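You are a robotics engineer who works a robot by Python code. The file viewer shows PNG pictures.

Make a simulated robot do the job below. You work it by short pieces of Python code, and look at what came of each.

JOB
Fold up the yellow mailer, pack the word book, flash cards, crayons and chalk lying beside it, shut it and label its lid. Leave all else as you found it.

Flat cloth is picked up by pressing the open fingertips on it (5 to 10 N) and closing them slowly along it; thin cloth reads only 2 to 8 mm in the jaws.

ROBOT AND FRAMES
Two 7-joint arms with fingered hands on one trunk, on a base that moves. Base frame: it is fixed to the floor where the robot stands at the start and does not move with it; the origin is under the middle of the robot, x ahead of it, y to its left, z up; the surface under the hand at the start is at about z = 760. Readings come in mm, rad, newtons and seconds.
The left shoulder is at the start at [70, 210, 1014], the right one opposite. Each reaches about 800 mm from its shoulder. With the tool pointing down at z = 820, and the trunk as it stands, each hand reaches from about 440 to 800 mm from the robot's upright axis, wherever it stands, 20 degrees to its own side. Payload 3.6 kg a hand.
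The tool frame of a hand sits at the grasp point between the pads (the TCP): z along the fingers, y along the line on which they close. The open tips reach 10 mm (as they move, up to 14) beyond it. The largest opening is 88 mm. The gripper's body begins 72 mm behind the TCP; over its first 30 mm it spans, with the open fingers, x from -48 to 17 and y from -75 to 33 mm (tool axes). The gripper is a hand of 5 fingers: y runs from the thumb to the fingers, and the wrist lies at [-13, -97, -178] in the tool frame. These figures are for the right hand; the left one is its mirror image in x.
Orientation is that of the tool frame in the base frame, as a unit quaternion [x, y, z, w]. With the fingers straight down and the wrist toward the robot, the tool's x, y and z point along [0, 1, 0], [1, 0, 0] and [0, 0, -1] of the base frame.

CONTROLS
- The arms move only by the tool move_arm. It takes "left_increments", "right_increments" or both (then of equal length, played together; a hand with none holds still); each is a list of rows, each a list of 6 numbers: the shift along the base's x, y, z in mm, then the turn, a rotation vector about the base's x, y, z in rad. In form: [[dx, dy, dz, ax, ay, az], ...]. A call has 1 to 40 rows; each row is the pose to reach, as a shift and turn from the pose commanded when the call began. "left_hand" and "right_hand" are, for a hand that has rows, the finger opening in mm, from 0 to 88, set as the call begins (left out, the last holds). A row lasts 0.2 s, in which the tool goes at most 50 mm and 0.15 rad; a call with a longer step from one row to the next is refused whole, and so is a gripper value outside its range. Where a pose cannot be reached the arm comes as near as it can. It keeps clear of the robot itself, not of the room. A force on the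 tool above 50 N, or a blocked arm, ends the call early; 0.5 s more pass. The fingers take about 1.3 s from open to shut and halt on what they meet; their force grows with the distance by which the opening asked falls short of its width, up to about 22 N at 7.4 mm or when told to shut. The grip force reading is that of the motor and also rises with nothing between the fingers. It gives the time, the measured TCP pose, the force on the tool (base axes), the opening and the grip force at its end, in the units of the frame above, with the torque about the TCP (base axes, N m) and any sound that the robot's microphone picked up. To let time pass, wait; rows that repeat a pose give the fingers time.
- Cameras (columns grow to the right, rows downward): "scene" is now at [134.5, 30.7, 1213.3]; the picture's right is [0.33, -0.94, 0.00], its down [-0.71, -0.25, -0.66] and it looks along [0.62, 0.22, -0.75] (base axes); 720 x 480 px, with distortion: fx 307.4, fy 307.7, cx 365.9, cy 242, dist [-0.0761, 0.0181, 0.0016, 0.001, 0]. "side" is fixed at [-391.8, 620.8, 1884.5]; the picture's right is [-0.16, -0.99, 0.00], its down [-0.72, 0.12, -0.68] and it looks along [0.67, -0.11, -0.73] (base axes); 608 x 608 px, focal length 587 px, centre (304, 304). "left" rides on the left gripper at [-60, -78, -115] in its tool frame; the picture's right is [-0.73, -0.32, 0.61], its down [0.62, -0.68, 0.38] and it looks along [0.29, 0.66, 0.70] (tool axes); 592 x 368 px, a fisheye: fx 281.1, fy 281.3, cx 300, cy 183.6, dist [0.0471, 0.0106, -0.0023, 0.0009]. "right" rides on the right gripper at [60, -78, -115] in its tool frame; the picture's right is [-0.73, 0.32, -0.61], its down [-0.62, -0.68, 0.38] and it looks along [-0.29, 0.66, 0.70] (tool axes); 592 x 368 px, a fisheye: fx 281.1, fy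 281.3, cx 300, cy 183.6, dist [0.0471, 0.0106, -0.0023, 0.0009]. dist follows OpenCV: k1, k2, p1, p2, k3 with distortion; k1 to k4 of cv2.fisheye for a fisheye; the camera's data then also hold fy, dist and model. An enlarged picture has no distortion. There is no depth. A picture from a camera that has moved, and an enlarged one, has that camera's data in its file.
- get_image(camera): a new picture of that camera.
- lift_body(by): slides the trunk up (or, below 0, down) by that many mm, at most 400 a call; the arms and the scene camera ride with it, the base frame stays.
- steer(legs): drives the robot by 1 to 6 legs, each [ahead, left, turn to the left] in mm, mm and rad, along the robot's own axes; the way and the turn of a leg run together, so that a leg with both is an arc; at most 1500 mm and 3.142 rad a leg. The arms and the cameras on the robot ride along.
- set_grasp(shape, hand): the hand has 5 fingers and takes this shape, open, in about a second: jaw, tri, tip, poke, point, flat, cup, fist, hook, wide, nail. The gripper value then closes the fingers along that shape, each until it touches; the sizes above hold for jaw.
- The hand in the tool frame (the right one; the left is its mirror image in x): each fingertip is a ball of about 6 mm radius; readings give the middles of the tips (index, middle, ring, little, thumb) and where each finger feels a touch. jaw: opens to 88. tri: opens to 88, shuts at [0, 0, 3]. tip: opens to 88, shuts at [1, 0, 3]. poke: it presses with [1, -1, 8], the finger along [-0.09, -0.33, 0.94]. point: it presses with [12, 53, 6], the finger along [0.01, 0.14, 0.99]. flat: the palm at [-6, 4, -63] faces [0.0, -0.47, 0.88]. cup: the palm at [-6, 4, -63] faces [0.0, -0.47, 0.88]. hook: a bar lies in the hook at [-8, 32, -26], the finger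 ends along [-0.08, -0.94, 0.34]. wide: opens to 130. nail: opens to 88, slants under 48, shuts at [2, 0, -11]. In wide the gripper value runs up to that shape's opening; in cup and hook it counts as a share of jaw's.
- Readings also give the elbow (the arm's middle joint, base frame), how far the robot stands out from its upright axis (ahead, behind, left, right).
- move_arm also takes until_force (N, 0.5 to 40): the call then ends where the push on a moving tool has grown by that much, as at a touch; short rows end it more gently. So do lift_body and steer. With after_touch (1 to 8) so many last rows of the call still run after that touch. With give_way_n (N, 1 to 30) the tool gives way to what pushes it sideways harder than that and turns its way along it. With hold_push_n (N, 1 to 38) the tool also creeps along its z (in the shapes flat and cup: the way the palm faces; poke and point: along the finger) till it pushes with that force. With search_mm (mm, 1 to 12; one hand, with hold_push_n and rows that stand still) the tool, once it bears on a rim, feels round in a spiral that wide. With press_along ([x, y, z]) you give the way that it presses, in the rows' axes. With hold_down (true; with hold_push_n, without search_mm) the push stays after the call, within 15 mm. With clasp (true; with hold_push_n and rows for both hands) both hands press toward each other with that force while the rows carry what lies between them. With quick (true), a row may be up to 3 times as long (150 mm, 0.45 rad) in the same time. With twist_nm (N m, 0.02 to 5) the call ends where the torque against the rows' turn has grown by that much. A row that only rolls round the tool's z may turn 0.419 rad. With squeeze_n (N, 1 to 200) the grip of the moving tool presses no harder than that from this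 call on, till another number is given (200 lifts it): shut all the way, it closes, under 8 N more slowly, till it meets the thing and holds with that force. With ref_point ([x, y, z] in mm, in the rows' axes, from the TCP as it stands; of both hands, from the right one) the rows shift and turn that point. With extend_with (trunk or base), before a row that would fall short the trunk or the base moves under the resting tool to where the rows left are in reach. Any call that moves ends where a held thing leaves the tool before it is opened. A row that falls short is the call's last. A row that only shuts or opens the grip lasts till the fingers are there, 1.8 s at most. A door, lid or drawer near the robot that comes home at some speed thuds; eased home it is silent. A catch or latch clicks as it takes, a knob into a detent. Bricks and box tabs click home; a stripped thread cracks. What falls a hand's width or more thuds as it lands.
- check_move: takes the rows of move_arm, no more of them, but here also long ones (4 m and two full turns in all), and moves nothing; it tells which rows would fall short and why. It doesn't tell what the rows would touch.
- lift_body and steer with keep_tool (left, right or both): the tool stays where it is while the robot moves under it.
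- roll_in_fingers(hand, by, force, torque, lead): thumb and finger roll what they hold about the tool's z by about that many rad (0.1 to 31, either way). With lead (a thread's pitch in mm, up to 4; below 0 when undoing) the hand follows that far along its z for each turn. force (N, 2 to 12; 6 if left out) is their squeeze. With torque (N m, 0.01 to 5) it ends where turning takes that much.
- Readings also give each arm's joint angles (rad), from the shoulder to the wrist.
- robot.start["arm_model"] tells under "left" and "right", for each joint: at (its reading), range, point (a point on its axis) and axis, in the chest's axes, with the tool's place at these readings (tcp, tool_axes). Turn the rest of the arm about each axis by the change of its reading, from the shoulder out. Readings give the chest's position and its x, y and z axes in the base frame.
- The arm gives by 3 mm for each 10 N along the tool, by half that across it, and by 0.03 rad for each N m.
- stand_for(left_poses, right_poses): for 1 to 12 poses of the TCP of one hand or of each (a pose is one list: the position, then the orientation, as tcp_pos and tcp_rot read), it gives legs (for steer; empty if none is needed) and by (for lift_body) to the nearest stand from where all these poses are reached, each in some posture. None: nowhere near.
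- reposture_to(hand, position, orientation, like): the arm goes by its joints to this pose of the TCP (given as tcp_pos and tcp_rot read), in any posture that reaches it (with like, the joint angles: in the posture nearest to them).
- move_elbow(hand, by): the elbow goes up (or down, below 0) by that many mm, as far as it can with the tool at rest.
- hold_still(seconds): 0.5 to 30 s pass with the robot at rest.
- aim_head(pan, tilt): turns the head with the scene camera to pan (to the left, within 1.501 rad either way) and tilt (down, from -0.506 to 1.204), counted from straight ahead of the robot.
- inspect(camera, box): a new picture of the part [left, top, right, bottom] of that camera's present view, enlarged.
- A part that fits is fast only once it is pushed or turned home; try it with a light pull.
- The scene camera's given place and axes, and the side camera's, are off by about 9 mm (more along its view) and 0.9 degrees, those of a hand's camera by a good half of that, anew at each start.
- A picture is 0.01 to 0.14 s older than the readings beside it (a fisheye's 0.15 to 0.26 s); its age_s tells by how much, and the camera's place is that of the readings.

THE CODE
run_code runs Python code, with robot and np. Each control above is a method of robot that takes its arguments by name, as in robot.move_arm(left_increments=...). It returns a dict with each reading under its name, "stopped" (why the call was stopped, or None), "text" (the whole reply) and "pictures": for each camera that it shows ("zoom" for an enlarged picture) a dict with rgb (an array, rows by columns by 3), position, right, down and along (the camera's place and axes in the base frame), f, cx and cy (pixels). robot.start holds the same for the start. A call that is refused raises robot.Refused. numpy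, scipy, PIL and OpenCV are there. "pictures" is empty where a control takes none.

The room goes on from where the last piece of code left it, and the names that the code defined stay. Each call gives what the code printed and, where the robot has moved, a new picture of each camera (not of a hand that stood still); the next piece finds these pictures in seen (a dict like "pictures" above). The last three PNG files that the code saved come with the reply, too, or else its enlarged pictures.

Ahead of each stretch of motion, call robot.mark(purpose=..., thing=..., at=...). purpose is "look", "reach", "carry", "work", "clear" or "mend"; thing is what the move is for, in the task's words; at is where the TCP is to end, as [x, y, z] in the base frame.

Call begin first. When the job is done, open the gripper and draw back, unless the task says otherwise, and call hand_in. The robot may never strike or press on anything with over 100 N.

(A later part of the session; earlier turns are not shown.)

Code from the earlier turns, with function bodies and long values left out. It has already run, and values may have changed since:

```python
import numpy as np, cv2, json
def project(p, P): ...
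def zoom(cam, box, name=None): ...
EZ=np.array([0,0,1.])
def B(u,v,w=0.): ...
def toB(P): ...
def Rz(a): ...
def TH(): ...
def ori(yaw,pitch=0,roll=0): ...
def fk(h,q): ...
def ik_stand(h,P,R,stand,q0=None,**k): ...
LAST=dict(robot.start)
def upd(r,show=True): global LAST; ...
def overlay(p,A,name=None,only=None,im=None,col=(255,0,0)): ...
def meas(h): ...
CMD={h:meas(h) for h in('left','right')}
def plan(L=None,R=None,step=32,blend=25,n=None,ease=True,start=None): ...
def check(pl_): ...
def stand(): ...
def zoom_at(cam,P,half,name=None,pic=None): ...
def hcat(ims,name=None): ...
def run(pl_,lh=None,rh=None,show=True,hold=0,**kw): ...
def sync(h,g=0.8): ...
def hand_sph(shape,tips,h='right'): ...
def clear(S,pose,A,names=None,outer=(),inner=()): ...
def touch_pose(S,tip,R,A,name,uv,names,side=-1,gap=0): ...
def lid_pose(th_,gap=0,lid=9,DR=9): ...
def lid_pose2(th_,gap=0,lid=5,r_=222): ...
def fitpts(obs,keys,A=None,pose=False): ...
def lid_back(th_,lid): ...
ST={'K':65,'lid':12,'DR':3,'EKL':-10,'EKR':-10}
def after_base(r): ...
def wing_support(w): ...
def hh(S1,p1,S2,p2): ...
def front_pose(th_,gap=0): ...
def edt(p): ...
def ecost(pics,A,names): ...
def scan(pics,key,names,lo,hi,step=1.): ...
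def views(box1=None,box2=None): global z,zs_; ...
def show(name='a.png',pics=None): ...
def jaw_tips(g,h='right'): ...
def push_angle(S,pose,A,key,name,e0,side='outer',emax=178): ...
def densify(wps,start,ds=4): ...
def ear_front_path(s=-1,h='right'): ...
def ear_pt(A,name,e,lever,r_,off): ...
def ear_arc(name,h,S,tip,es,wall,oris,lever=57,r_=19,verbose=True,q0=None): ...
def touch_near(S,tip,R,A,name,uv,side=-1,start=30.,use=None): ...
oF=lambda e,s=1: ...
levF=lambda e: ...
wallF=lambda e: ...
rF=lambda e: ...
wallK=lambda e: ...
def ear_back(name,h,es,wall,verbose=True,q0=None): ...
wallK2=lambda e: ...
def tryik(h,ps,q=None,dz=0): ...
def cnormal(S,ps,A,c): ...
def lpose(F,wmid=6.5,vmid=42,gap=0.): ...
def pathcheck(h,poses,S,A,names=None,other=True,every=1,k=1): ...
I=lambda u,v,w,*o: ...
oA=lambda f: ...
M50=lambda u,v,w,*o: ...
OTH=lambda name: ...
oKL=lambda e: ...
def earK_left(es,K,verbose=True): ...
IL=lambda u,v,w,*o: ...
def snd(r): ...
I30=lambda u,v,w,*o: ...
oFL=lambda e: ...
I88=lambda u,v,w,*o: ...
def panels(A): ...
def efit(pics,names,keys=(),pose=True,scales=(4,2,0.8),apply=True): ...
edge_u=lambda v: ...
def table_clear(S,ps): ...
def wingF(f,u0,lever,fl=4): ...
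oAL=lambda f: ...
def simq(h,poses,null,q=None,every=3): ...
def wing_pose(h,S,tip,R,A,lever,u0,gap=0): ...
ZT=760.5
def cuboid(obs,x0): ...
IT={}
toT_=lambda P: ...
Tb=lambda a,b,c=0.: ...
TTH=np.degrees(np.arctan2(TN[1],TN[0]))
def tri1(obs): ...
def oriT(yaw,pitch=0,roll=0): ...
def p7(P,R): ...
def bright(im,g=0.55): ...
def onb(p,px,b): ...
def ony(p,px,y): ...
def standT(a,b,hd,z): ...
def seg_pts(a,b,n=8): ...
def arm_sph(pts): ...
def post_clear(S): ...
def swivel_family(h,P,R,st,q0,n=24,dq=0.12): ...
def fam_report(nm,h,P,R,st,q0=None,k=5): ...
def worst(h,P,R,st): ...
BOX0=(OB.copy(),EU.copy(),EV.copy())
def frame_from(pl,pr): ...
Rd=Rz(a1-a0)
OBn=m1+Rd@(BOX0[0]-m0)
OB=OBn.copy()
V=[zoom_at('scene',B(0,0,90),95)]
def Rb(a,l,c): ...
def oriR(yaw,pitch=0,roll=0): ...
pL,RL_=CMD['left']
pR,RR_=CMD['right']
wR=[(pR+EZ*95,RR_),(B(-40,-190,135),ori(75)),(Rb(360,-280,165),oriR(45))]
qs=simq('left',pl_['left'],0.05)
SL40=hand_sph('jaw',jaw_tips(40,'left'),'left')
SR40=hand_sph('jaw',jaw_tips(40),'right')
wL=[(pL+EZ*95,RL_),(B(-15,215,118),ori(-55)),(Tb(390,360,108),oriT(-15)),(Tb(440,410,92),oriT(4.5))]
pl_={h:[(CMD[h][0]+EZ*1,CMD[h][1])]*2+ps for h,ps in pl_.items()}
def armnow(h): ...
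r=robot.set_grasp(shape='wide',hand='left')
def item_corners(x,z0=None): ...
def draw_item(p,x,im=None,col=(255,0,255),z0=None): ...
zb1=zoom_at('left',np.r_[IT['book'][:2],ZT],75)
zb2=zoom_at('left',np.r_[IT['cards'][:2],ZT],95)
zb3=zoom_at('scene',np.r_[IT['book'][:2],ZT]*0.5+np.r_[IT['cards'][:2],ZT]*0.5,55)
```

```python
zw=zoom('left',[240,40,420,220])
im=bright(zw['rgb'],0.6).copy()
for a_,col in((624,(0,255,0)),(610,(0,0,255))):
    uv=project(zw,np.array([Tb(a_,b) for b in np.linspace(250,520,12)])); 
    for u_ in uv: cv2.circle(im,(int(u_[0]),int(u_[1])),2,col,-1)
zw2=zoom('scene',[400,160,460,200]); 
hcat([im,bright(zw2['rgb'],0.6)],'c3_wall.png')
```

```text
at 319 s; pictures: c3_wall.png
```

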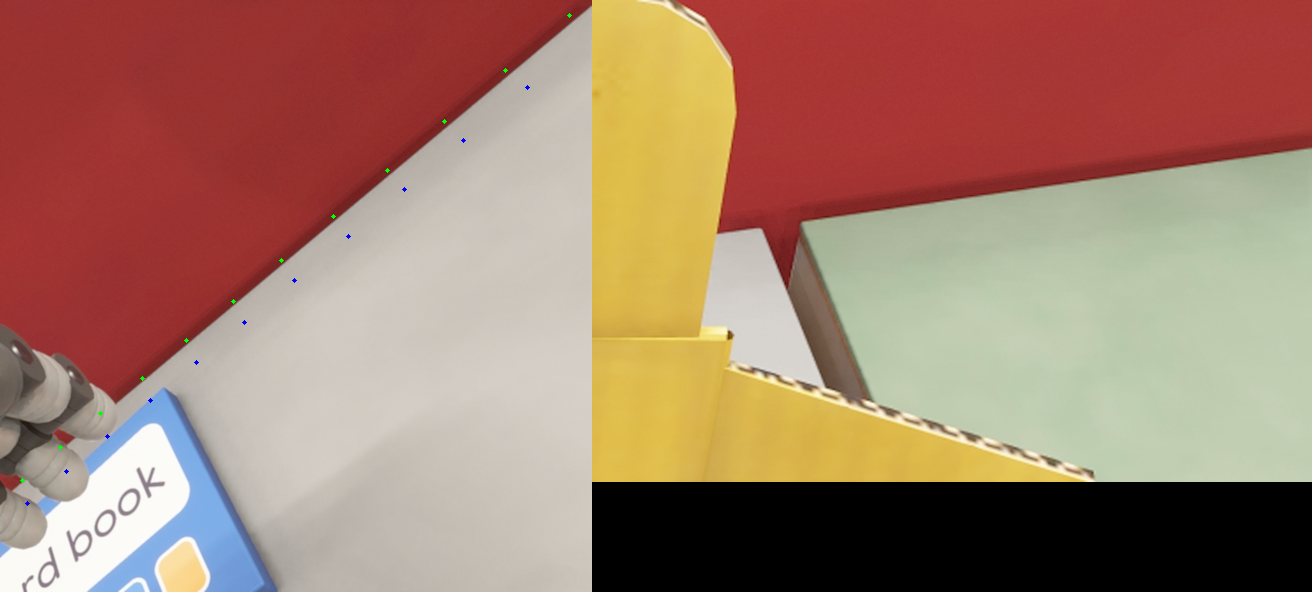

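```python
def simclear(h,poses,null=0.05,every=2,other=None):
    q=np.array(LAST[h+'_joint angles']); 
    for i,ps in enumerate(poses):
        q,ep,er,mg,pts=ik_stand(h,*ps,stand(),q,it=25,null=null)
        if i%every==0 or i==len(poses)-1: print(i,toT_(ps[0]).round().tolist(),'e%.0f m%.2f'%(ep,mg),np.round(q,1).tolist(),'elbow',toT_(pts[3]).round().tolist(),'poster %.0f'%post_clear(arm_sph(pts)))
    return q
bk=np.r_[IT['book'][:2],ZT]; ybk=IT['book'][2]-90-TTH
Rbk=oriT(ybk); ebk=Rbk[:,1].copy(); lbk=np.cross(EZ,ebk)
Pbk=bk-lbk*14-ebk*2
print(toT_(Pbk))
sync('left',1.0)
pl_=plan(L=[(Tb(520,440,62),Rbk),(Pbk+EZ*24,Rbk)],step=22,blend=25)
simclear('left',pl_['left'],every=1); simclear('left',plan(L=[(Pbk+EZ*3,Rbk)],start={'left':pl_['left'][-1]},n=2)['left']); check(pl_)
```

```text
[546.6 485.9   0. ]
0 [446.0, 415.0, 89.0] e0 m0.57 [0.6, 1.2, -1.0, 1.7, 0.6, -0.8, 1.1] elbow [121.0, 572.0, 370.0] poster 71
1 [464.0, 421.0, 82.0] e0 m0.60 [0.6, 1.2, -1.0, 1.6, 0.6, -0.8, 1.0] elbow [130.0, 564.0, 362.0] poster 63
2 [482.0, 427.0, 76.0] e0 m0.63 [0.6, 1.1, -1.0, 1.5, 0.7, -0.8, 0.9] elbow [139.0, 555.0, 355.0] poster 56
3 [500.0, 433.0, 69.0] e0 m0.66 [0.7, 1.1, -1.0, 1.4, 0.7, -0.7, 0.9] elbow [150.0, 544.0, 348.0] poster 51
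4 [516.0, 442.0, 61.0] e0 m0.70 [0.7, 1.0, -1.0, 1.3, 0.8, -0.7, 0.8] elbow [159.0, 534.0, 342.0] poster 47
5 [528.0, 454.0, 51.0] e0 m0.75 [0.7, 1.0, -1.0, 1.2, 0.8, -0.7, 0.7] elbow [166.0, 524.0, 337.0] poster 44
6 [536.0, 468.0, 39.0] e0 m0.81 [0.7, 1.0, -1.1, 1.1, 0.9, -0.6, 0.6] elbow [173.0, 515.0, 332.0] poster 42
7 [543.0, 480.0, 29.0] e0 m0.85 [0.8, 0.9, -1.1, 0.9, 1.0, -0.6, 0.5] elbow [180.0, 505.0, 328.0] poster 41
8 [547.0, 486.0, 24.0] e0 m0.84 [0.8, 0.9, -1.1, 0.9, 1.0, -0.5, 0.4] elbow [184.0, 498.0, 325.0] poster 42
0 [547.0, 486.0, 14.0] e0 m0.79 [0.8, 0.9, -1.1, 0.8, 1.1, -0.5, 0.4] elbow [187.0, 492.0, 322.0] poster 45
1 [547.0, 486.0, 3.0] e0 m0.73 [0.8, 0.8, -1.1, 0.8, 1.1, -0.5, 0.3] elbow [190.0, 484.0, 316.0] poster 50
check: every row is in reach
left fingertips at the last pose, as now bent (base frame): [[803.0, 580.0, 796.0], [799.0, 593.0, 795.0], [792.0, 605.0, 796.0], [784.0, 618.0, 814.0], [670.0, 540.0, 796.0]]
at 319 s; pictures: scene, side
```

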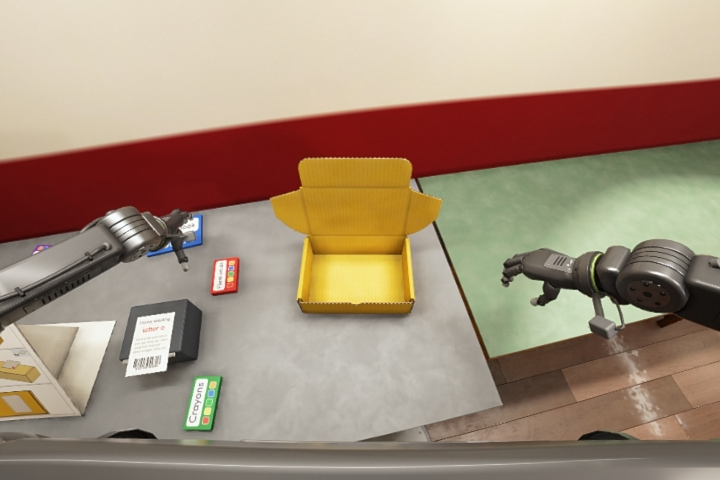

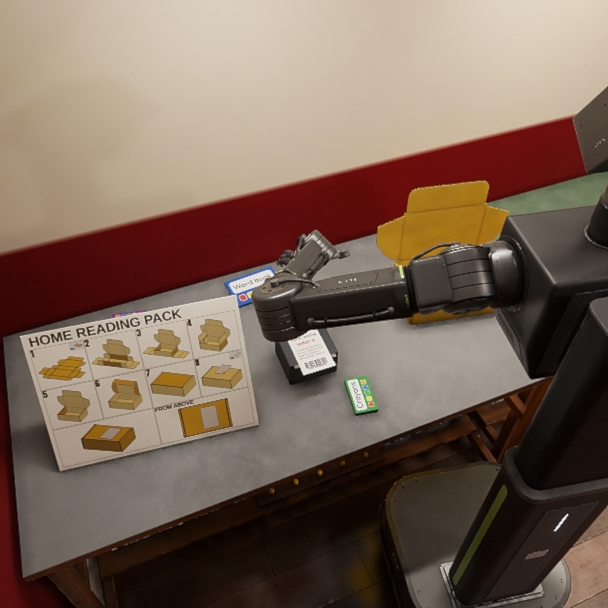

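```python
robot.mark(purpose='reach',thing='word book',at=[float(x) for x in Pbk+EZ*3])
r=run(pl_,lh=114); armnow('left'); print(LAST['left_fingertips'],snd(r))
def tipsB(h):
    p,Rm=meas(h); return p+np.array(LAST[h+'_fingertips'])@Rm.T
tb=tipsB('left'); print(np.round(np.c_[(tb-bk)@ebk,(tb-bk)@lbk,tb[:,2]-ZT],1))
zb1=zoom_at('left',bk,120); hcat([draw_item(zb1,IT['book'])],'c3_b3.png')
```

```text
t=321.1 stop=None
 left B[130.8 472.   21.6] F[-0.2 -0.2 -0.5] gap 112.9 gf 0.0 q[0.74, 0.9, -1.02, 0.92, 0.99, -0.56, 0.42]
 right B[ -93.8 -296.9  165.4] F[-0.8  0.3 -0.1] gap 42.5 gf 0.0 q[0.31, 1.65, -0.84, 2.33, 1.23, -0.49, 0.01]
   left off target [ 1.2 -1.5 -0.7] rot 0.003
left tcp [547.5 484.2  23.3] elbow [183.1 505.1 319.5] poster 40 chest z 1228.4
[[-5.0, 63.5, -5.4], [8.9, 63.1, -5.7], [22.6, 63.7, -7.8], [37.6, 60.5, -26.2], [0.2, -63.8, -6.3]] []
[[ 62.2 -20.7  28.8]
 [ 61.8  -6.8  29.1]
 [ 62.4   6.9  31.1]
 [ 59.1  21.9  49.5]
 [-65.1 -15.7  29.5]]
at 321 s; pictures: scene, left, side, c3_b3.png
```

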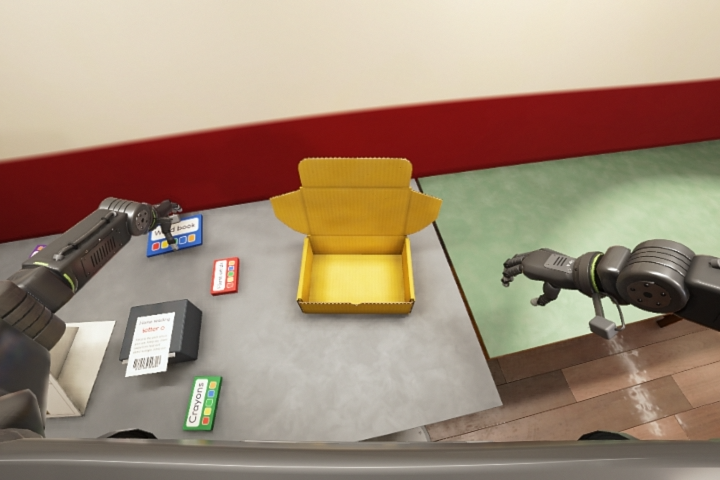

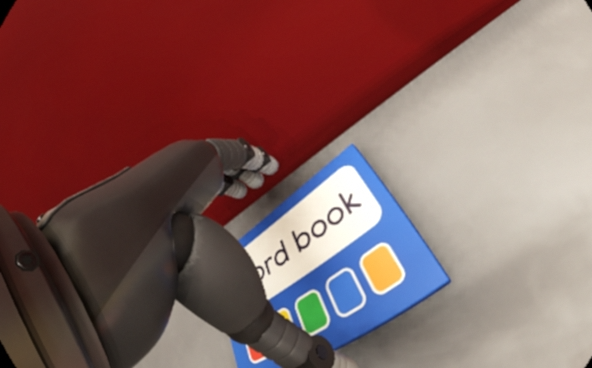

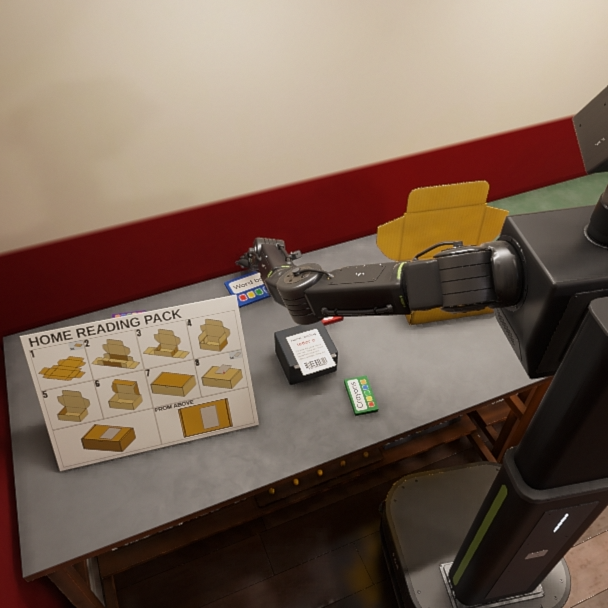

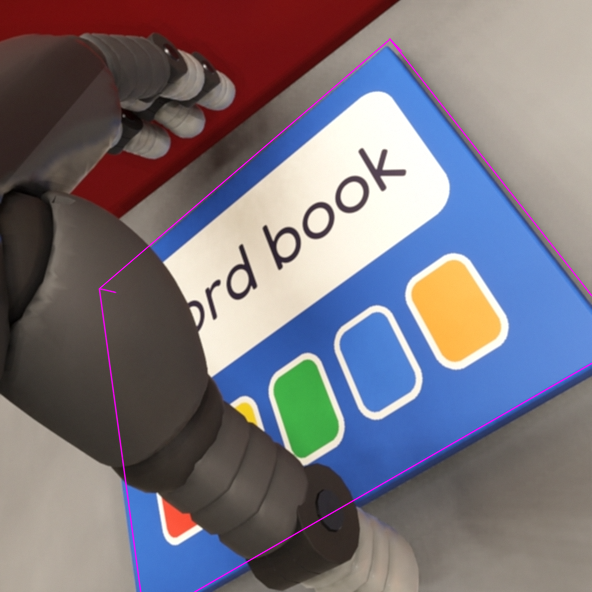

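```python
p0,R0_=CMD['left']
pl_={'left':[(p0-EZ*d-ebk*0.5,R0_) for d in(5,10,14,18,21,24,27,30)]}
r=run(pl_,until_force=2.0); print(np.round(tipsB('left')[:,2]-ZT,1),LAST['left_touch'] if 'left_touch' in r else None)
if r['stopped']:
    r=run({'left':[CMD['left']]*5},lh=86,squeeze_n=10,hold_push_n=2.5)
    tb=tipsB('left'); print(np.round(np.c_[(tb-bk)@ebk,(tb-bk)@lbk,tb[:,2]-ZT],1))
```

```text
t=323.2 stop=stopped in row 8 (left hand): the force on the tool changed by as much as was asked; the commanded pose now lies on the row's line, as far along as the tool got
 left B[130.6 473.   -0.5] F[-0.2 -1.1  1.6] gap 112.4 gf 0.2 q[0.74, 0.83, -1.02, 0.81, 1.02, -0.5, 0.35]
 right B[ -93.8 -297.   165.4] F[ 0.4 -0.4  0.6] gap 42.5 gf 0.1 q[0.31, 1.65, -0.84, 2.33, 1.23, -0.5, 0.01]
 {'left_touch': [None, [8.0, 67.0, 1.2], None, None, None]}
   left off target [ 1.5 -0.4  7.2] rot 0.007
[ 7.   7.3  9.4 27.8  7.5] [None, [8.0, 67.0, 1.2], None, None, None]
t=324.8 stop=None
 left B[131.3 472.4   4.6] F[2.2 1.2 5.2] gap 93.2 gf 10.1 q[0.74, 0.84, -1.02, 0.83, 1.01, -0.51, 0.36]
 right B[ -92.9 -297.6  165. ] F[-0.1  0.2 -0.2] gap 42.5 gf 0.0 q[0.31, 1.65, -0.84, 2.33, 1.23, -0.5, 0.01]
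 {'left_mean force': [1.1, 0.6, 6.54], 'left_touch': [[-5.6, 48.8, -2.8], [9.0, 56.4, 5.7], [22.8, 49.4, -1.1], None, [-0.3, -50.7, -3.0]], 'right_mean force': [0.39, 0.07, 0.01]}
   left off target [ 2.2 -1.   5.1] rot 0.010
[[ 52.  -20.    6.3]
 [ 53.   -6.2   5.2]
 [ 52.7   7.7   7.9]
 [ 43.   20.   20.9]
 [-56.8 -15.6   6.5]]
at 325 s; pictures: scene, left, side
```

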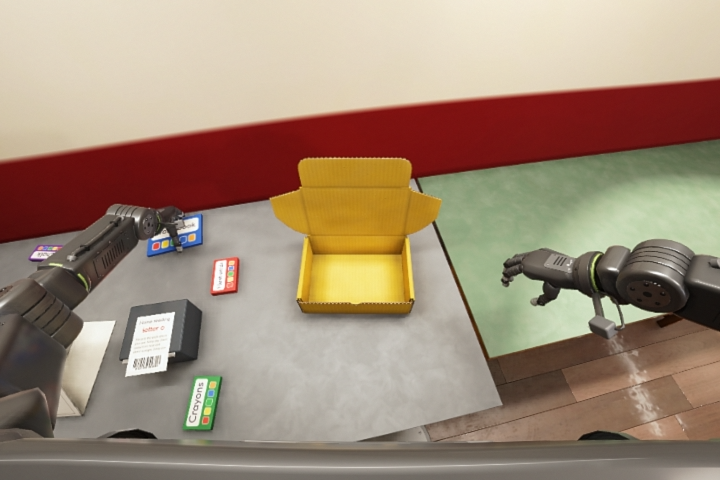

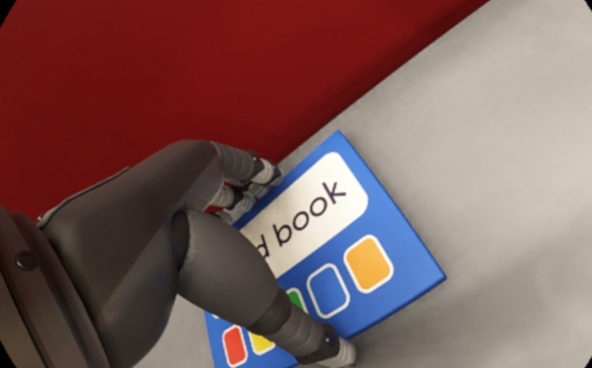

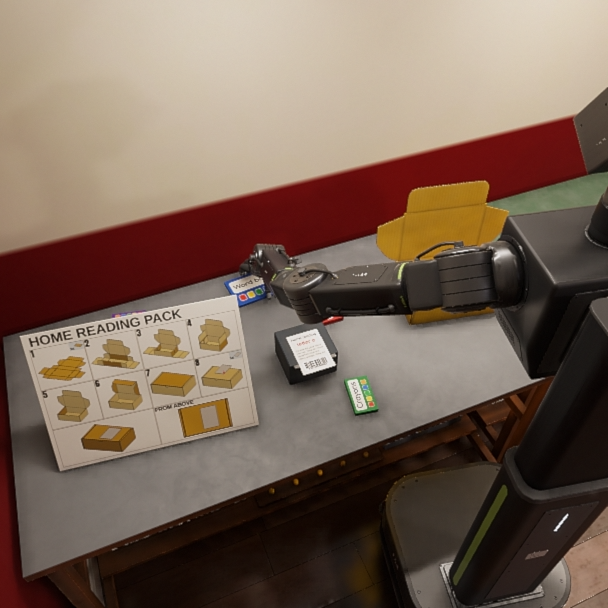

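```python
GB=meas('left')
robot.mark(purpose='carry',thing='word book',at=[float(x) for x in B(0,0,8)])
p0,R0_=CMD['left']
pl_={'left':[(p0+EZ*a_-ebk*b_-lbk*c_,R0_) for a_,b_,c_ in((3,0,0),(8,0,0),(15,2,3),(23,6,10),(30,12,18),(33,15,22))]}
r=run(pl_); armnow('left'); print(LAST['left_fingertips'],snd(r))
def held_model(x,G,h,z0=None):
    p,Rm=meas(h); C_=item_corners(x,z0); return p+((C_-G[0])@G[1])@Rm.T
def draw_c(p,C_,im=None,col=(255,0,255)):
    im=np.ascontiguousarray(p['rgb']).copy() if im is None else im
    for i,j in [(4,5),(5,6),(6,7),(7,4),(0,4),(1,5),(2,6),(3,7)]:
        uv=project(p,seg_pts(C_[i],C_[j],6))
        if np.abs(uv).max()<5000: cv2.polylines(im,[np.round((uv-0.5)*16).astype(np.int32)],False,col,1,cv2.LINE_AA,4)
    return im
Ch=held_model(IT['book'],GB,'left'); zb1=zoom_at('left',Ch.mean(0),130); zb3=zoom_at('scene',Ch.mean(0),40)
hcat([draw_c(zb1,Ch),draw_c(zb3,Ch)],'c3_b4.png')
```

```text
t=326.5 stop=None
 left B[124.1 447.   34.6] F[ 0.   0.4 -1.3] gap 91.3 gf 10.2 q[0.7, 0.95, -1.0, 1.12, 0.83, -0.64, 0.62]
 right B[ -92.8 -297.2  165.3] F[ 0.2 -0.9 -0.2] gap 42.5 gf 0.0 q[0.31, 1.65, -0.84, 2.33, 1.23, -0.5, 0.01]
 {'left_touch': [[-4.5, 48.3, -0.7], [10.6, 47.8, 0.9], [23.0, 47.8, -2.8], None, [-0.2, -52.1, 0.1]]}
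   left off target [ 2.9 -1.  -2.2] rot 0.002
left tcp [535.5 461.2  36.3] elbow [172.4 520.9 324.5] poster 42 chest z 1228.1
[[-5.0, 52.4, 0.6], [9.8, 52.8, 0.6], [22.7, 52.4, -0.6], [35.1, 45.2, -13.3], [0.1, -56.1, -0.8]] []
at 326 s; pictures: scene, left, side, c3_b4.png
```

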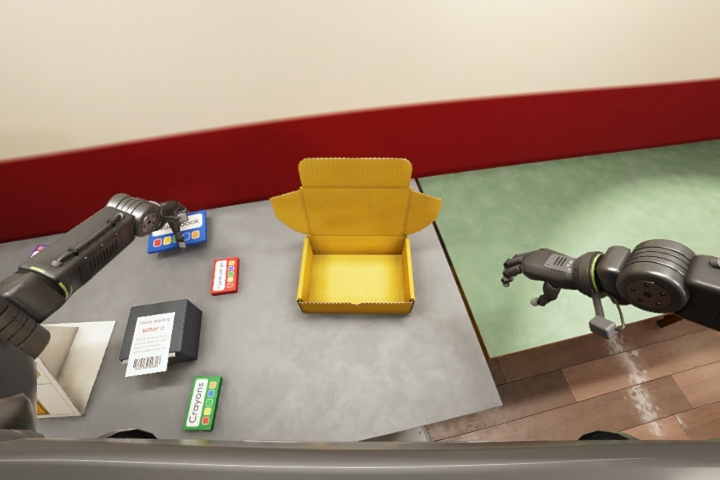

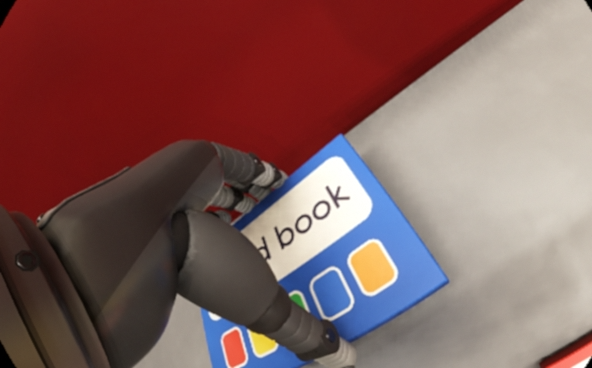

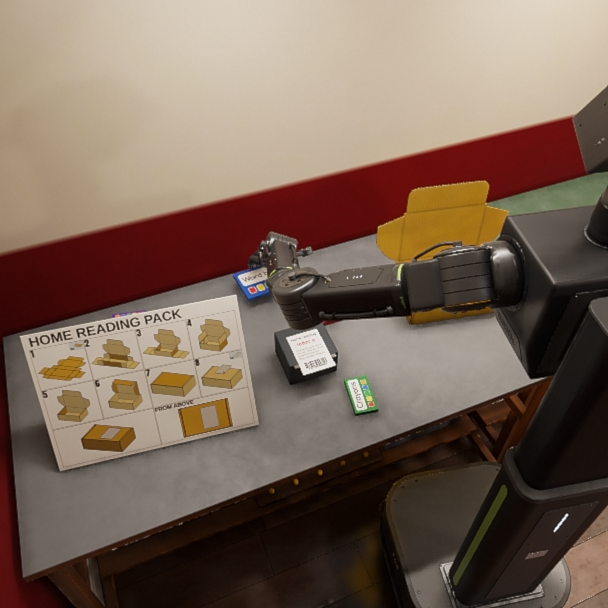

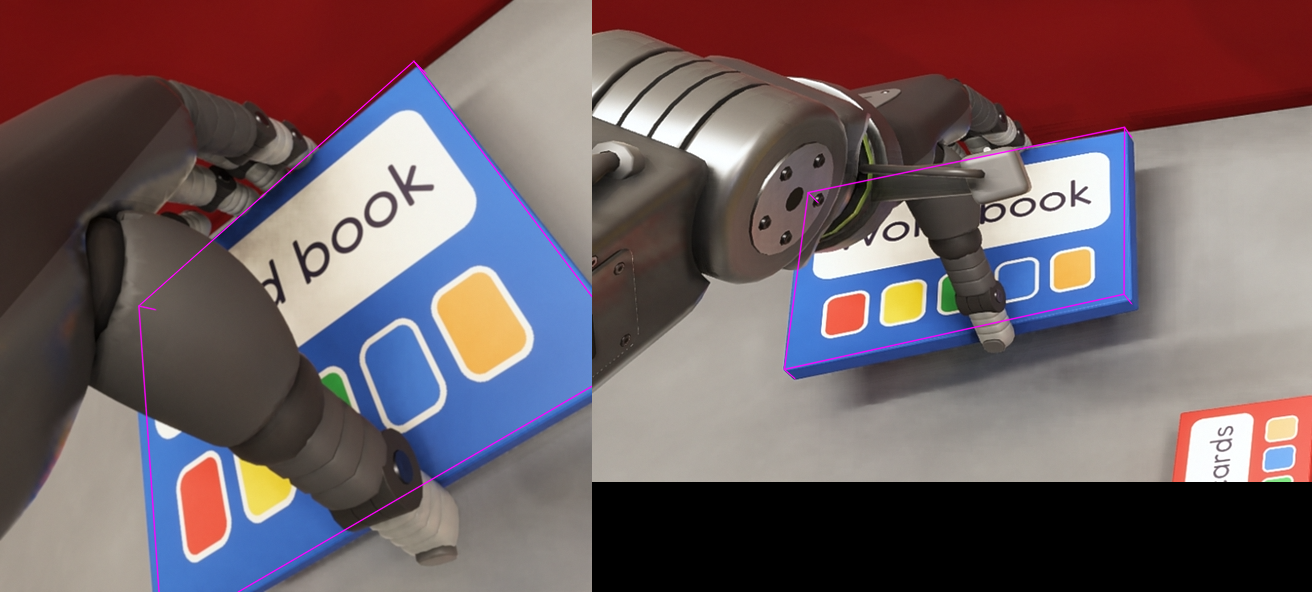

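```python
V=[zoom_at('scene',B(0,0,90),95)]
efit(V,['K','F','lid','T','DL','DR','WL','WR','SL','SR'],keys=('K','lid','F'),pose=True)
def box_sph(cx,cy,cz,Lx,Ly,H):
    r_=H/2; out=[]
    for x in np.linspace(-Lx/2+r_,Lx/2-r_,12):
        for y in np.linspace(-Ly/2+r_,Ly/2-r_,10):
            if abs(x)>Lx/2-r_-0.1 or abs(y)>Ly/2-r_-0.1: out.append([cx+x,cy+y,cz,r_])
    return np.array(out)
def minclear(S,poses,A=None,names=None):
    out=[]
    for i,ps in enumerate(poses):
        c=clear(S,ps,A or ST,names)[0]; out.append('%d:%s %.0f'%(i,c[1],c[0]))
    print(' | '.join(out))
Sbook=box_sph(15.6,-2,3.3,139,100,7.6); Shand=hand_sph('wide',LAST['left_fingertips'],'left')
sync('left',0.6)
R0b=ori(0)
wL=[(Tb(440,405,92),oriT(-3)),(B(-18,235,108),R0b),(B(-14,40,106),R0b),(B(-1,-18,90),R0b),(B(0,-18,22),R0b)]
pl_=plan(L=wL,step=30,blend=22)
simclear('left',pl_['left'],every=3)
NM=[k for k in panels(ST) if not k.startswith('slot')]; print(NM)
minclear(Sbook,pl_['left']); minclear(Shand,pl_['left']); check(pl_)
hcat([overlay(V[0],ST)],'c3_fit2.png')
```

```text
efit {'du': 2.56, 'dv': 0.14, 'dth': 0.79, 'K': 86.61, 'lid': -0.52, 'F': 82.98} inliers 222/308
0 [526.0, 457.0, 42.0] e0 m0.77 [0.7, 1.0, -1.0, 1.2, 0.8, -0.6, 0.6] elbow [165.0, 524.0, 330.0] poster 41
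3 [475.0, 426.0, 72.0] e0 m0.68 [0.6, 1.1, -1.0, 1.6, 0.7, -0.7, 0.8] elbow [134.0, 561.0, 354.0] poster 54
6 [416.0, 373.0, 97.0] e0 m0.57 [0.5, 1.2, -1.0, 1.9, 0.6, -0.8, 1.0] elbow [115.0, 579.0, 372.0] poster 84
9 [364.0, 304.0, 107.0] e0 m0.38 [0.5, 1.2, -1.0, 2.1, 0.4, -1.0, 1.1] elbow [118.0, 573.0, 361.0] poster 105
12 [338.0, 224.0, 109.0] e0 m0.17 [0.7, 1.0, -1.2, 2.2, 0.3, -1.2, 1.3] elbow [155.0, 531.0, 328.0] poster 110
15 [321.0, 139.0, 108.0] e0 m0.03 [1.0, 0.8, -1.6, 2.1, 0.4, -1.4, 1.6] elbow [227.0, 458.0, 342.0] poster 125
18 [313.0, 54.0, 97.0] e0 m0.09 [1.4, 0.4, -2.0, 2.0, 0.5, -1.3, 1.9] elbow [283.0, 344.0, 400.0] poster 242
21 [314.0, 35.0, 45.0] e0 m0.14 [1.2, 0.3, -2.0, 1.8, 0.4, -1.3, 1.9] elbow [271.0, 322.0, 357.0] poster 247
23 [315.0, 35.0, 24.0] e0 m0.15 [1.1, 0.3, -1.9, 1.7, 0.4, -1.3, 1.8] elbow [258.0, 328.0, 330.0] poster 235
['floor', 'F', 'K', 'lid', 'T', 'EFL', 'EKL', 'DL', 'WL', 'SL', 'IL', 'EFR', 'EKR', 'DR', 'WR', 'SR', 'IR']
0:DL 225 | 1:DL 213 | 2:DL 199 | 3:DL 183 | 4:DL 166 | 5:DL 145 | 6:DL 121 | 7:DL 97 | 8:DL 76 | 9:DL 62 | 10:DL 55 | 11:WL 39 | 12:SL 25 | 13:SL 24 | 14:SL 24 | 15:SL 24 | 16:SL 23 | 17:SL 20 | 18:IL 30 | 19:F 32 | 20:F 30 | 21:F 28 | 22:floor 23 | 23:floor 15
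0:DL 163 | 1:DL 157 | 2:DL 151 | 3:DL 147 | 4:DL 147 | 5:DL 146 | 6:DL 144 | 7:DL 128 | 8:DL 104 | 9:DL 83 | 10:DL 65 | 11:DL 49 | 12:DL 38 | 13:SL 30 | 14:SL 25 | 15:SL 26 | 16:F 29 | 17:F 27 | 18:lid 25 | 19:lid 20 | 20:lid 18 | 21:K 16 | 22:K 15 | 23:K 15
check: every row is in reach
left fingertips at the last pose, as now bent (base frame): [[673.0, 65.0, 783.0], [674.0, 80.0, 783.0], [672.0, 93.0, 785.0], [665.0, 106.0, 798.0], [565.0, 66.0, 785.0]]
at 326 s; pictures: scene, side, c3_fit2.png
```

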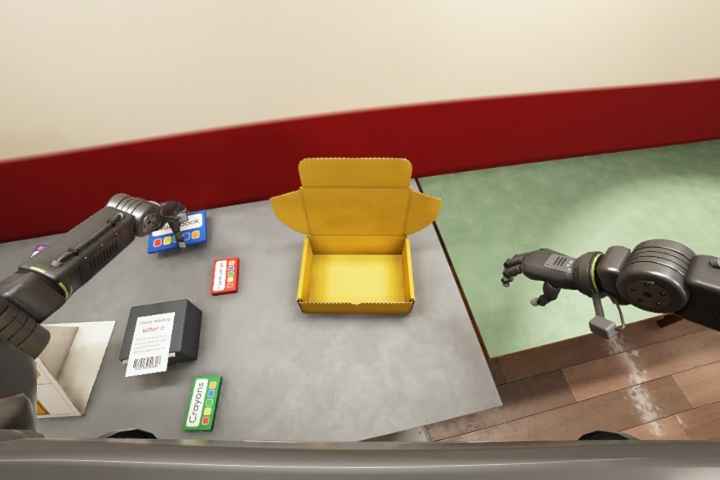

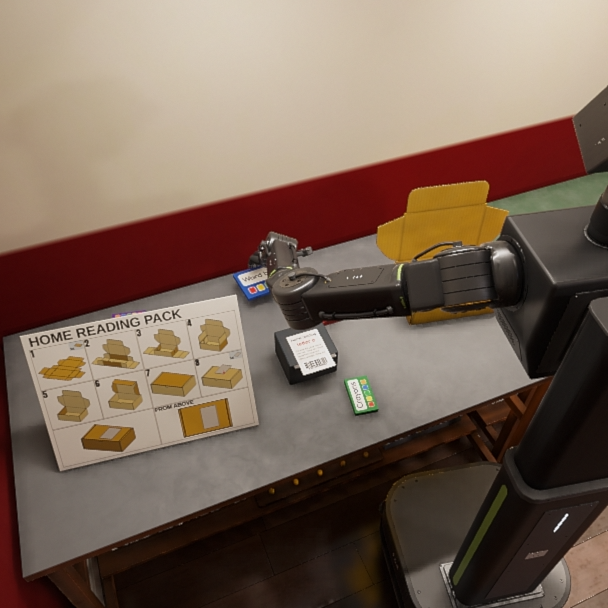

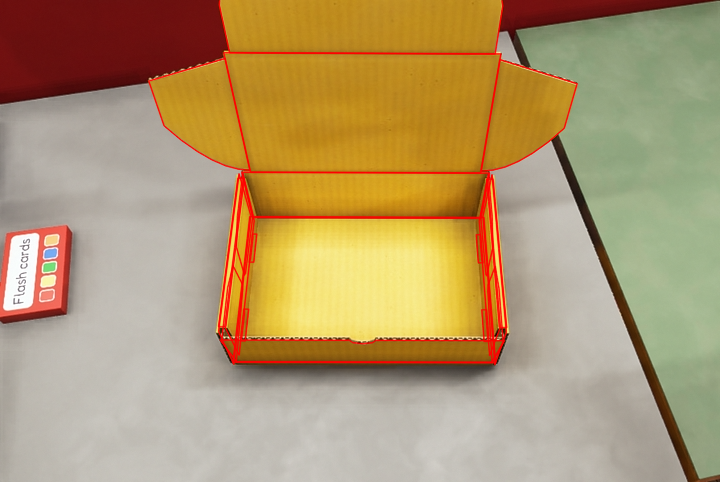

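```python
wL=[(Tb(440,405,92),oriT(-5)),(B(-16,235,108),ori(-8)),(B(-12,70,106),ori(-10)),(B(-1,-18,88),R0b),(B(0,-18,17),R0b)]
pl_=plan(L=wL,step=32,blend=22)
minclear(Sbook,pl_['left'][8:]); minclear(Shand,pl_['left'][8:])
robot.mark(purpose='carry',thing='word book',at=[float(x) for x in B(0,-18,7)])
r=run(pl_); armnow('left'); print(LAST['left_fingertips'],snd(r))
if not r['stopped']:
    p0,R0_=CMD['left']
    r=run({'left':[(p0-EZ*d,R0_) for d in(3,6,8,10,12,14,16)]},until_force=2.2)
    print(toB(tipsB('left')))
```

```text
0:DL 68 | 1:DL 60 | 2:WL 45 | 3:SL 26 | 4:SL 24 | 5:SL 24 | 6:SL 23 | 7:SL 21 | 8:SL 16 | 9:IL 23 | 10:F 31 | 11:F 30 | 12:F 28 | 13:floor 18 | 14:floor 10
0:DL 89 | 1:DL 69 | 2:DL 52 | 3:DL 37 | 4:SL 32 | 5:SL 24 | 6:SL 26 | 7:F 29 | 8:F 27 | 9:lid 23 | 10:lid 20 | 11:lid 18 | 12:K 16 | 13:K 15 | 14:floor 10
t=332.1 stop=None
 left B[ -1.2 -19.7  17.2] F[-0.3 -0.5 -0.9] gap 91.3 gf 10.1 q[1.08, 0.32, -1.9, 1.7, 0.32, -1.28, 1.81]
 right B[ -98.8 -297.3  165.1] F[ 0.2 -0.5  0.8] gap 42.5 gf 0.1 q[0.31, 1.65, -0.84, 2.33, 1.22, -0.49, 0.01]
 {'left_touch': [[-4.9, 46.8, 0.0], [8.9, 46.4, 2.7], [23.0, 46.0, 0.0], None, [-0.1, -53.2, 0.6]]}
   left off target [-1.2 -1.7  0.2] rot 0.004
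left tcp [313.   33.2  18.9] elbow [246.3 332.2 319.5] poster 234 chest z 1229.4
[[-4.4, 51.3, 1.3], [8.2, 51.7, 2.1], [23.2, 50.1, 1.6], [35.1, 45.2, -13.3], [0.4, -56.9, -1.0]] []
t=332.9 stop=stopped in row 2 (left hand): the force on the tool changed by as much as was asked; the commanded pose now lies on the row's line, as far along as the tool got
 left B[ -1.  -20.3  19.5] F[ 0.4 -0.3  2.4] gap 80.0 gf 6.4 q[1.08, 0.32, -1.9, 1.7, 0.32, -1.28, 1.8]
 right B[ -98.9 -297.3  165.1] F[-0.3 -1.1  0.3] gap 42.5 gf 0.0 q[0.31, 1.65, -0.84, 2.33, 1.23, -0.5, 0.01]
 {'left_touch': [[-4.9, 42.3, 10.1], None, None, None, [-1.5, -41.2, 8.6]]}
   left off target [-1.  -2.3 18.5] rot 0.004
[[ 41.2 -25.2  14.8]
 [ 44.4 -11.8  16.7]
 [ 47.2   2.2  19. ]
 [ 47.1  15.   36.1]
 [-41.1 -20.4  15.4]]
at 333 s; pictures: scene, left, side
```

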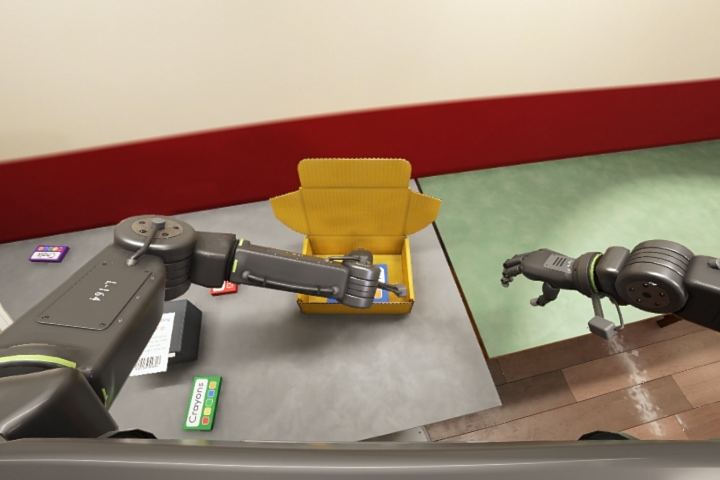

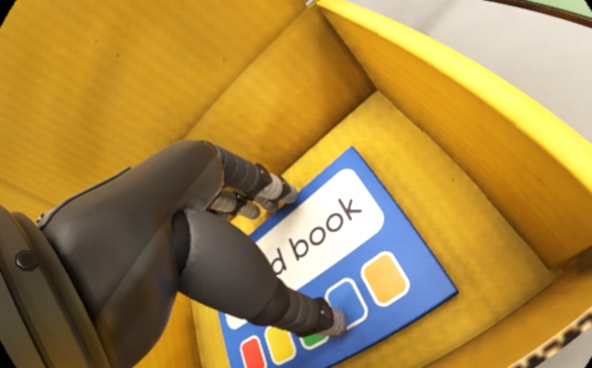

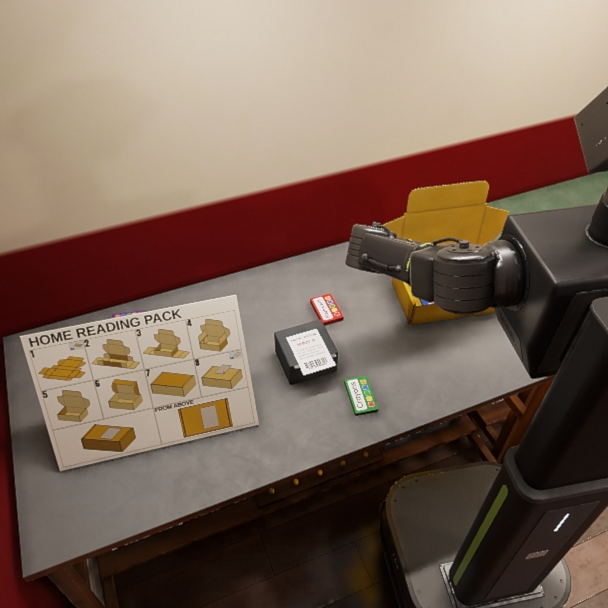

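```python
def item_frame(nm,yawT):
    x=IT[nm]; c=np.r_[x[:2],ZT]; R=oriT(yawT); return c,R
ycd=IT['cards'][2]-TTH-90; ccd,Rcd=item_frame('cards',ycd)
Pcd=ccd-Rcd[:,0]*6
print(ycd,toT_(Pcd),toB(Pcd))
CMD['left']=(meas('left')[0],CMD['left'][1])
p0,R0_=CMD['left']
wL=[(p0+EZ*80,R0_),(B(-12,70,112),ori(-25)),(B(-10,215,108),ori(-62)),(Pcd+EZ*75,Rcd),(Pcd+EZ*30,Rcd)]
pl_=plan(L=wL,step=34,blend=22)
simclear('left',pl_['left'],every=3)
S78=hand_sph('jaw',jaw_tips(78,'left'),'left'); minclear(S78,pl_['left'])
simclear('left',[(Pcd+EZ*9,Rcd)]); check(pl_)
```

```text
-92.34598520582583 [387.2 359.5   0. ] [  3.7 314.9  -1.7]
0 [313.0, 33.0, 34.0] e0 m0.12 [1.1, 0.3, -1.9, 1.7, 0.3, -1.3, 1.8] elbow [254.0, 332.0, 328.0] poster 232
3 [314.0, 42.0, 102.0] e0 m0.12 [1.4, 0.4, -2.0, 1.9, 0.5, -1.3, 1.9] elbow [282.0, 337.0, 404.0] poster 250
6 [320.0, 109.0, 112.0] e0 m0.37 [1.3, 0.7, -1.9, 2.1, 0.4, -1.0, 1.4] elbow [250.0, 446.0, 393.0] poster 155
9 [334.0, 178.0, 112.0] e0 m0.44 [1.2, 1.0, -1.8, 2.1, 0.7, -0.7, 0.7] elbow [199.0, 520.0, 399.0] poster 126
12 [350.0, 249.0, 110.0] e0 m0.60 [1.2, 1.2, -1.7, 1.9, 1.5, -0.5, -0.4] elbow [167.0, 554.0, 413.0] poster 104
15 [377.0, 331.0, 85.0] e0 m0.58 [1.0, 1.2, -1.4, 1.6, 2.0, -0.8, -1.3] elbow [154.0, 557.0, 391.0] poster 66
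18 [387.0, 360.0, 40.0] e0 m0.44 [0.8, 1.1, -1.2, 1.3, 2.0, -1.0, -1.6] elbow [158.0, 539.0, 354.0] poster 44
19 [387.0, 360.0, 30.0] e0 m0.43 [0.7, 1.0, -1.2, 1.3, 2.0, -1.0, -1.6] elbow [158.0, 535.0, 345.0] poster 44
0:K 21 | 1:K 22 | 2:lid 24 | 3:lid 26 | 4:lid 28 | 5:lid 32 | 6:lid 34 | 7:SL 30 | 8:SL 28 | 9:SL 27 | 10:SL 26 | 11:SL 30 | 12:DL 35 | 13:DL 44 | 14:DL 62 | 15:DL 85 | 16:DL 105 | 17:DL 116 | 18:DL 123 | 19:DL 127
0 [387.0, 360.0, 9.0] e0 m0.36 [1.3, 1.0, -2.2, 1.2, -0.4, 0.7, 1.2] elbow [212.0, 508.0, 401.0] poster 68
check: every row is in reach
left fingertips at the last pose, as now bent (base frame): [[616.0, 361.0, 783.0], [631.0, 361.0, 785.0], [645.0, 361.0, 788.0], [658.0, 364.0, 805.0], [604.0, 442.0, 784.0]]
at 333 s; pictures: scene, side
```

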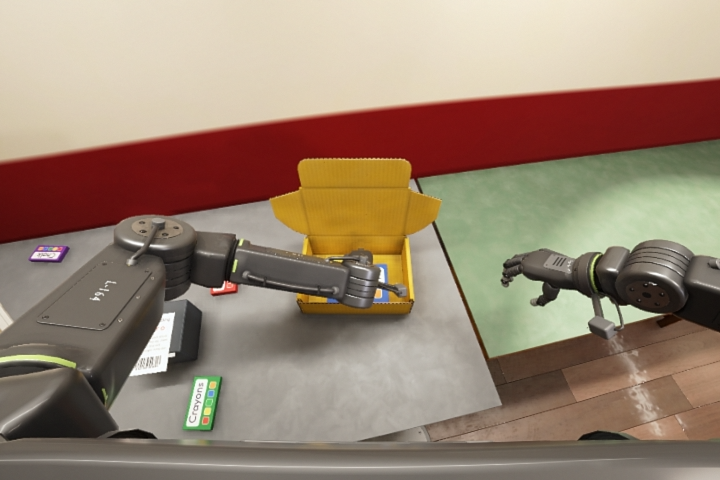

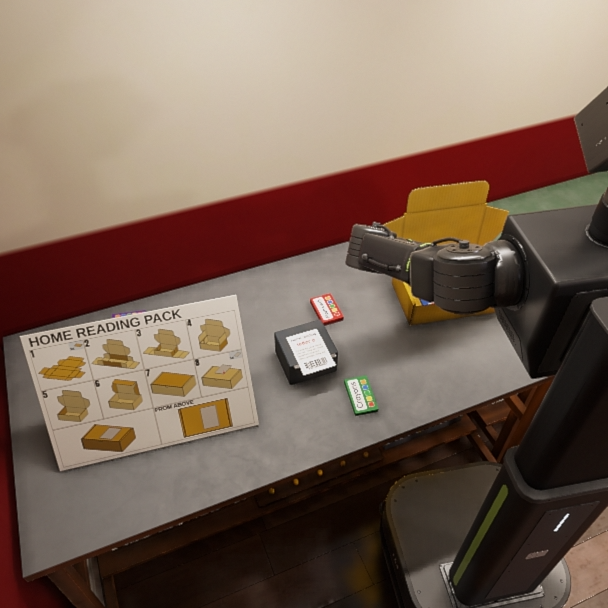

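```python
robot.mark(purpose='reach',thing='flash cards',at=[float(x) for x in Pcd+EZ*10])
r=run(pl_,lh=78); armnow('left'); print(LAST['left_fingertips'],snd(r))
def tips_rel(h,c,R):
    tb=tipsB(h); print(np.round(np.c_[(tb-c)@R[:,0],(tb-c)@R[:,1],tb[:,2]-ZT],1))
tips_rel('left',ccd,Rcd)
zb1=zoom_at('left',ccd,120); zb3=zoom_at('scene',B(0,0,20),60); hcat([draw_item(zb1,IT['cards']),overlay(zb3,ST)],'c3_c1.png')
```

```text
t=333.8 stop=stopped in row 3 (left hand): the held thing left the tool; the commanded pose is now the measured one
 left B[  0.5 -20.   30.1] F[0.8 0.9 0.3] gap 79.5 gf 8.7 q[1.1, 0.33, -1.89, 1.74, 0.34, -1.31, 1.8]
 right B[ -98.7 -297.3  165.1] F[ 0.1  0.7 -0.4] gap 42.5 gf 0.0 q[0.31, 1.65, -0.84, 2.33, 1.22, -0.49, 0.01]
   left off target [  -3.2 -334.9    1.8] rot 1.403
left tcp [314.7  32.5  31.8] elbow [254.1 335.3 324.1] poster 230 chest z 1229.3
[[-5.0, 42.1, 4.9], [8.5, 43.0, 3.3], [23.3, 44.1, 0.5], [36.5, 44.4, -14.8], [-0.3, -36.7, 3.7]] []
[[ -24.4  341.6   27.1]
 [ -21.2  328.5   28.7]
 [ -17.7  314.1   31.5]
 [ -15.2  301.1   46.8]
 [-101.3  323.8   27.9]]
at 334 s; pictures: scene, left, side, c3_c1.png
```

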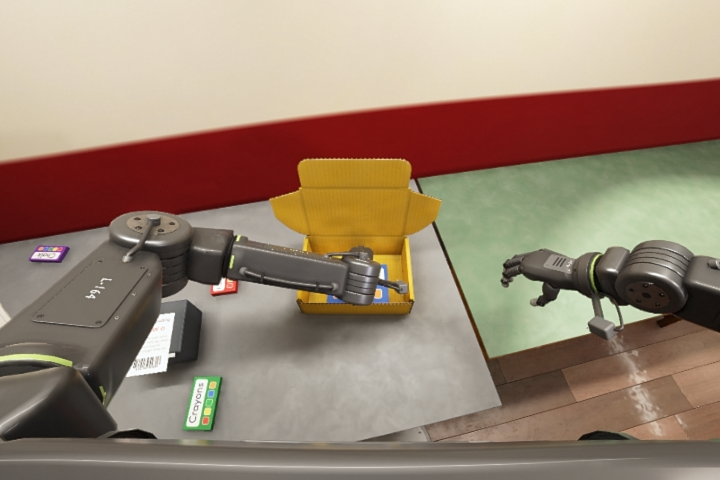

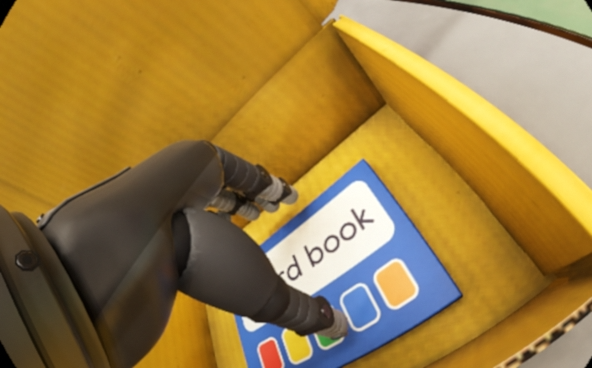

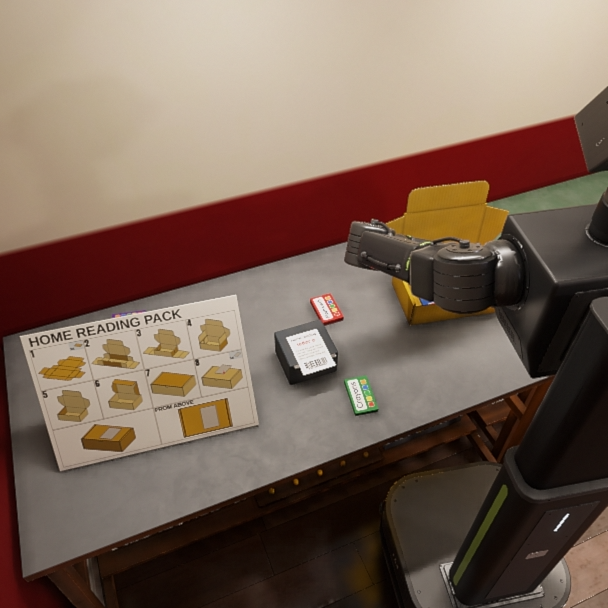

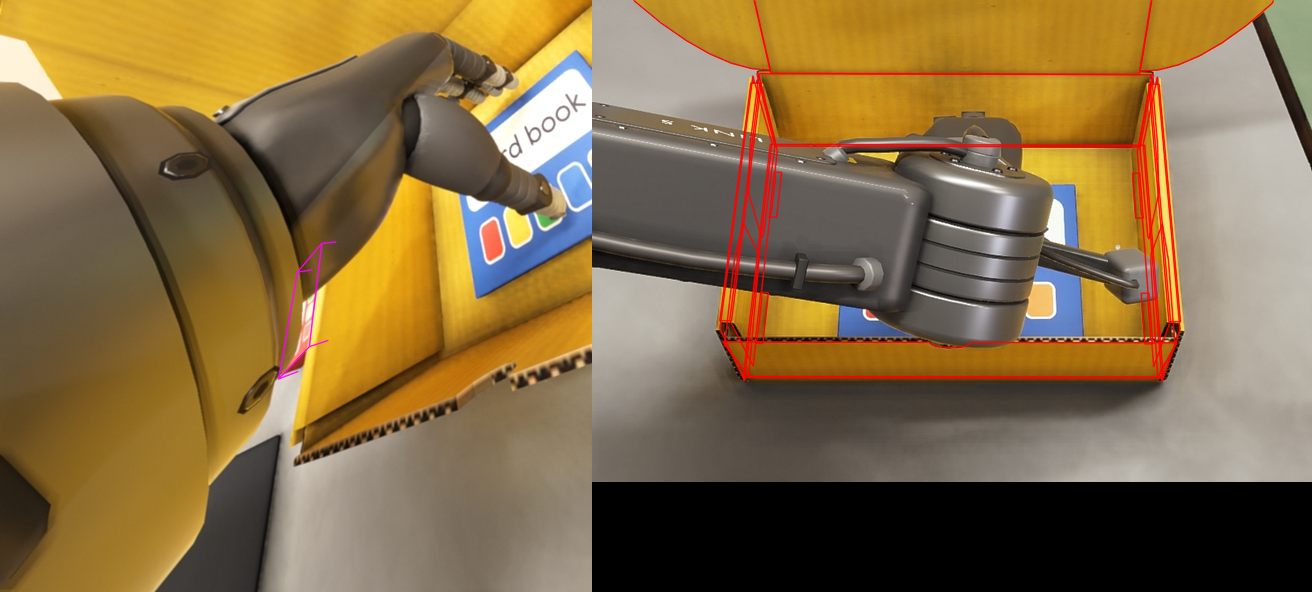

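```python
p0,R0_=CMD['left']
wL=[(p0+EZ*68,R0_),(B(-12,70,112),ori(-25)),(B(-10,215,108),ori(-62)),(Pcd+EZ*75,Rcd),(Pcd+EZ*30,Rcd)]
pl_=plan(L=wL,step=34,blend=22)
r=run(pl_,lh=84); armnow('left'); print(LAST['left_fingertips'],snd(r))
tips_rel('left',ccd,Rcd)
zb1=zoom_at('left',ccd,120); zb3=zoom_at('scene',B(0,0,20),60); hcat([draw_item(zb1,IT['cards']),overlay(zb3,ST)],'c3_c2.png')
```

```text
t=338.4 stop=None
 left B[  3.6 317.5  28.9] F[ 1. -1.  1.] gap 80.7 gf 0.0 q[1.18, 1.05, -1.9, 1.28, 2.45, -0.79, -1.76]
 right B[-101.  -295.3  165.5] F[ 0.2 -0.2  0. ] gap 42.5 gf 0.0 q[0.31, 1.64, -0.85, 2.32, 1.21, -0.49, 0.02]
   left off target [-0.1  2.6  0.6] rot 0.007
left tcp [387.7 362.1  30.6] elbow [190.3 533.7 394.2] poster 56 chest z 1232.8
[[-5.1, 46.2, 3.3], [9.2, 47.7, 4.3], [23.3, 48.3, -0.3], [35.6, 46.1, -14.9], [0.0, -47.9, 2.4]] []
[[-10.5  43.6  27.5]
 [  3.8  45.   26.5]
 [ 17.9  45.6  31. ]
 [ 30.2  43.2  45.6]
 [ -5.9 -50.5  28. ]]
at 338 s; pictures: scene, left, side, c3_c2.png
```

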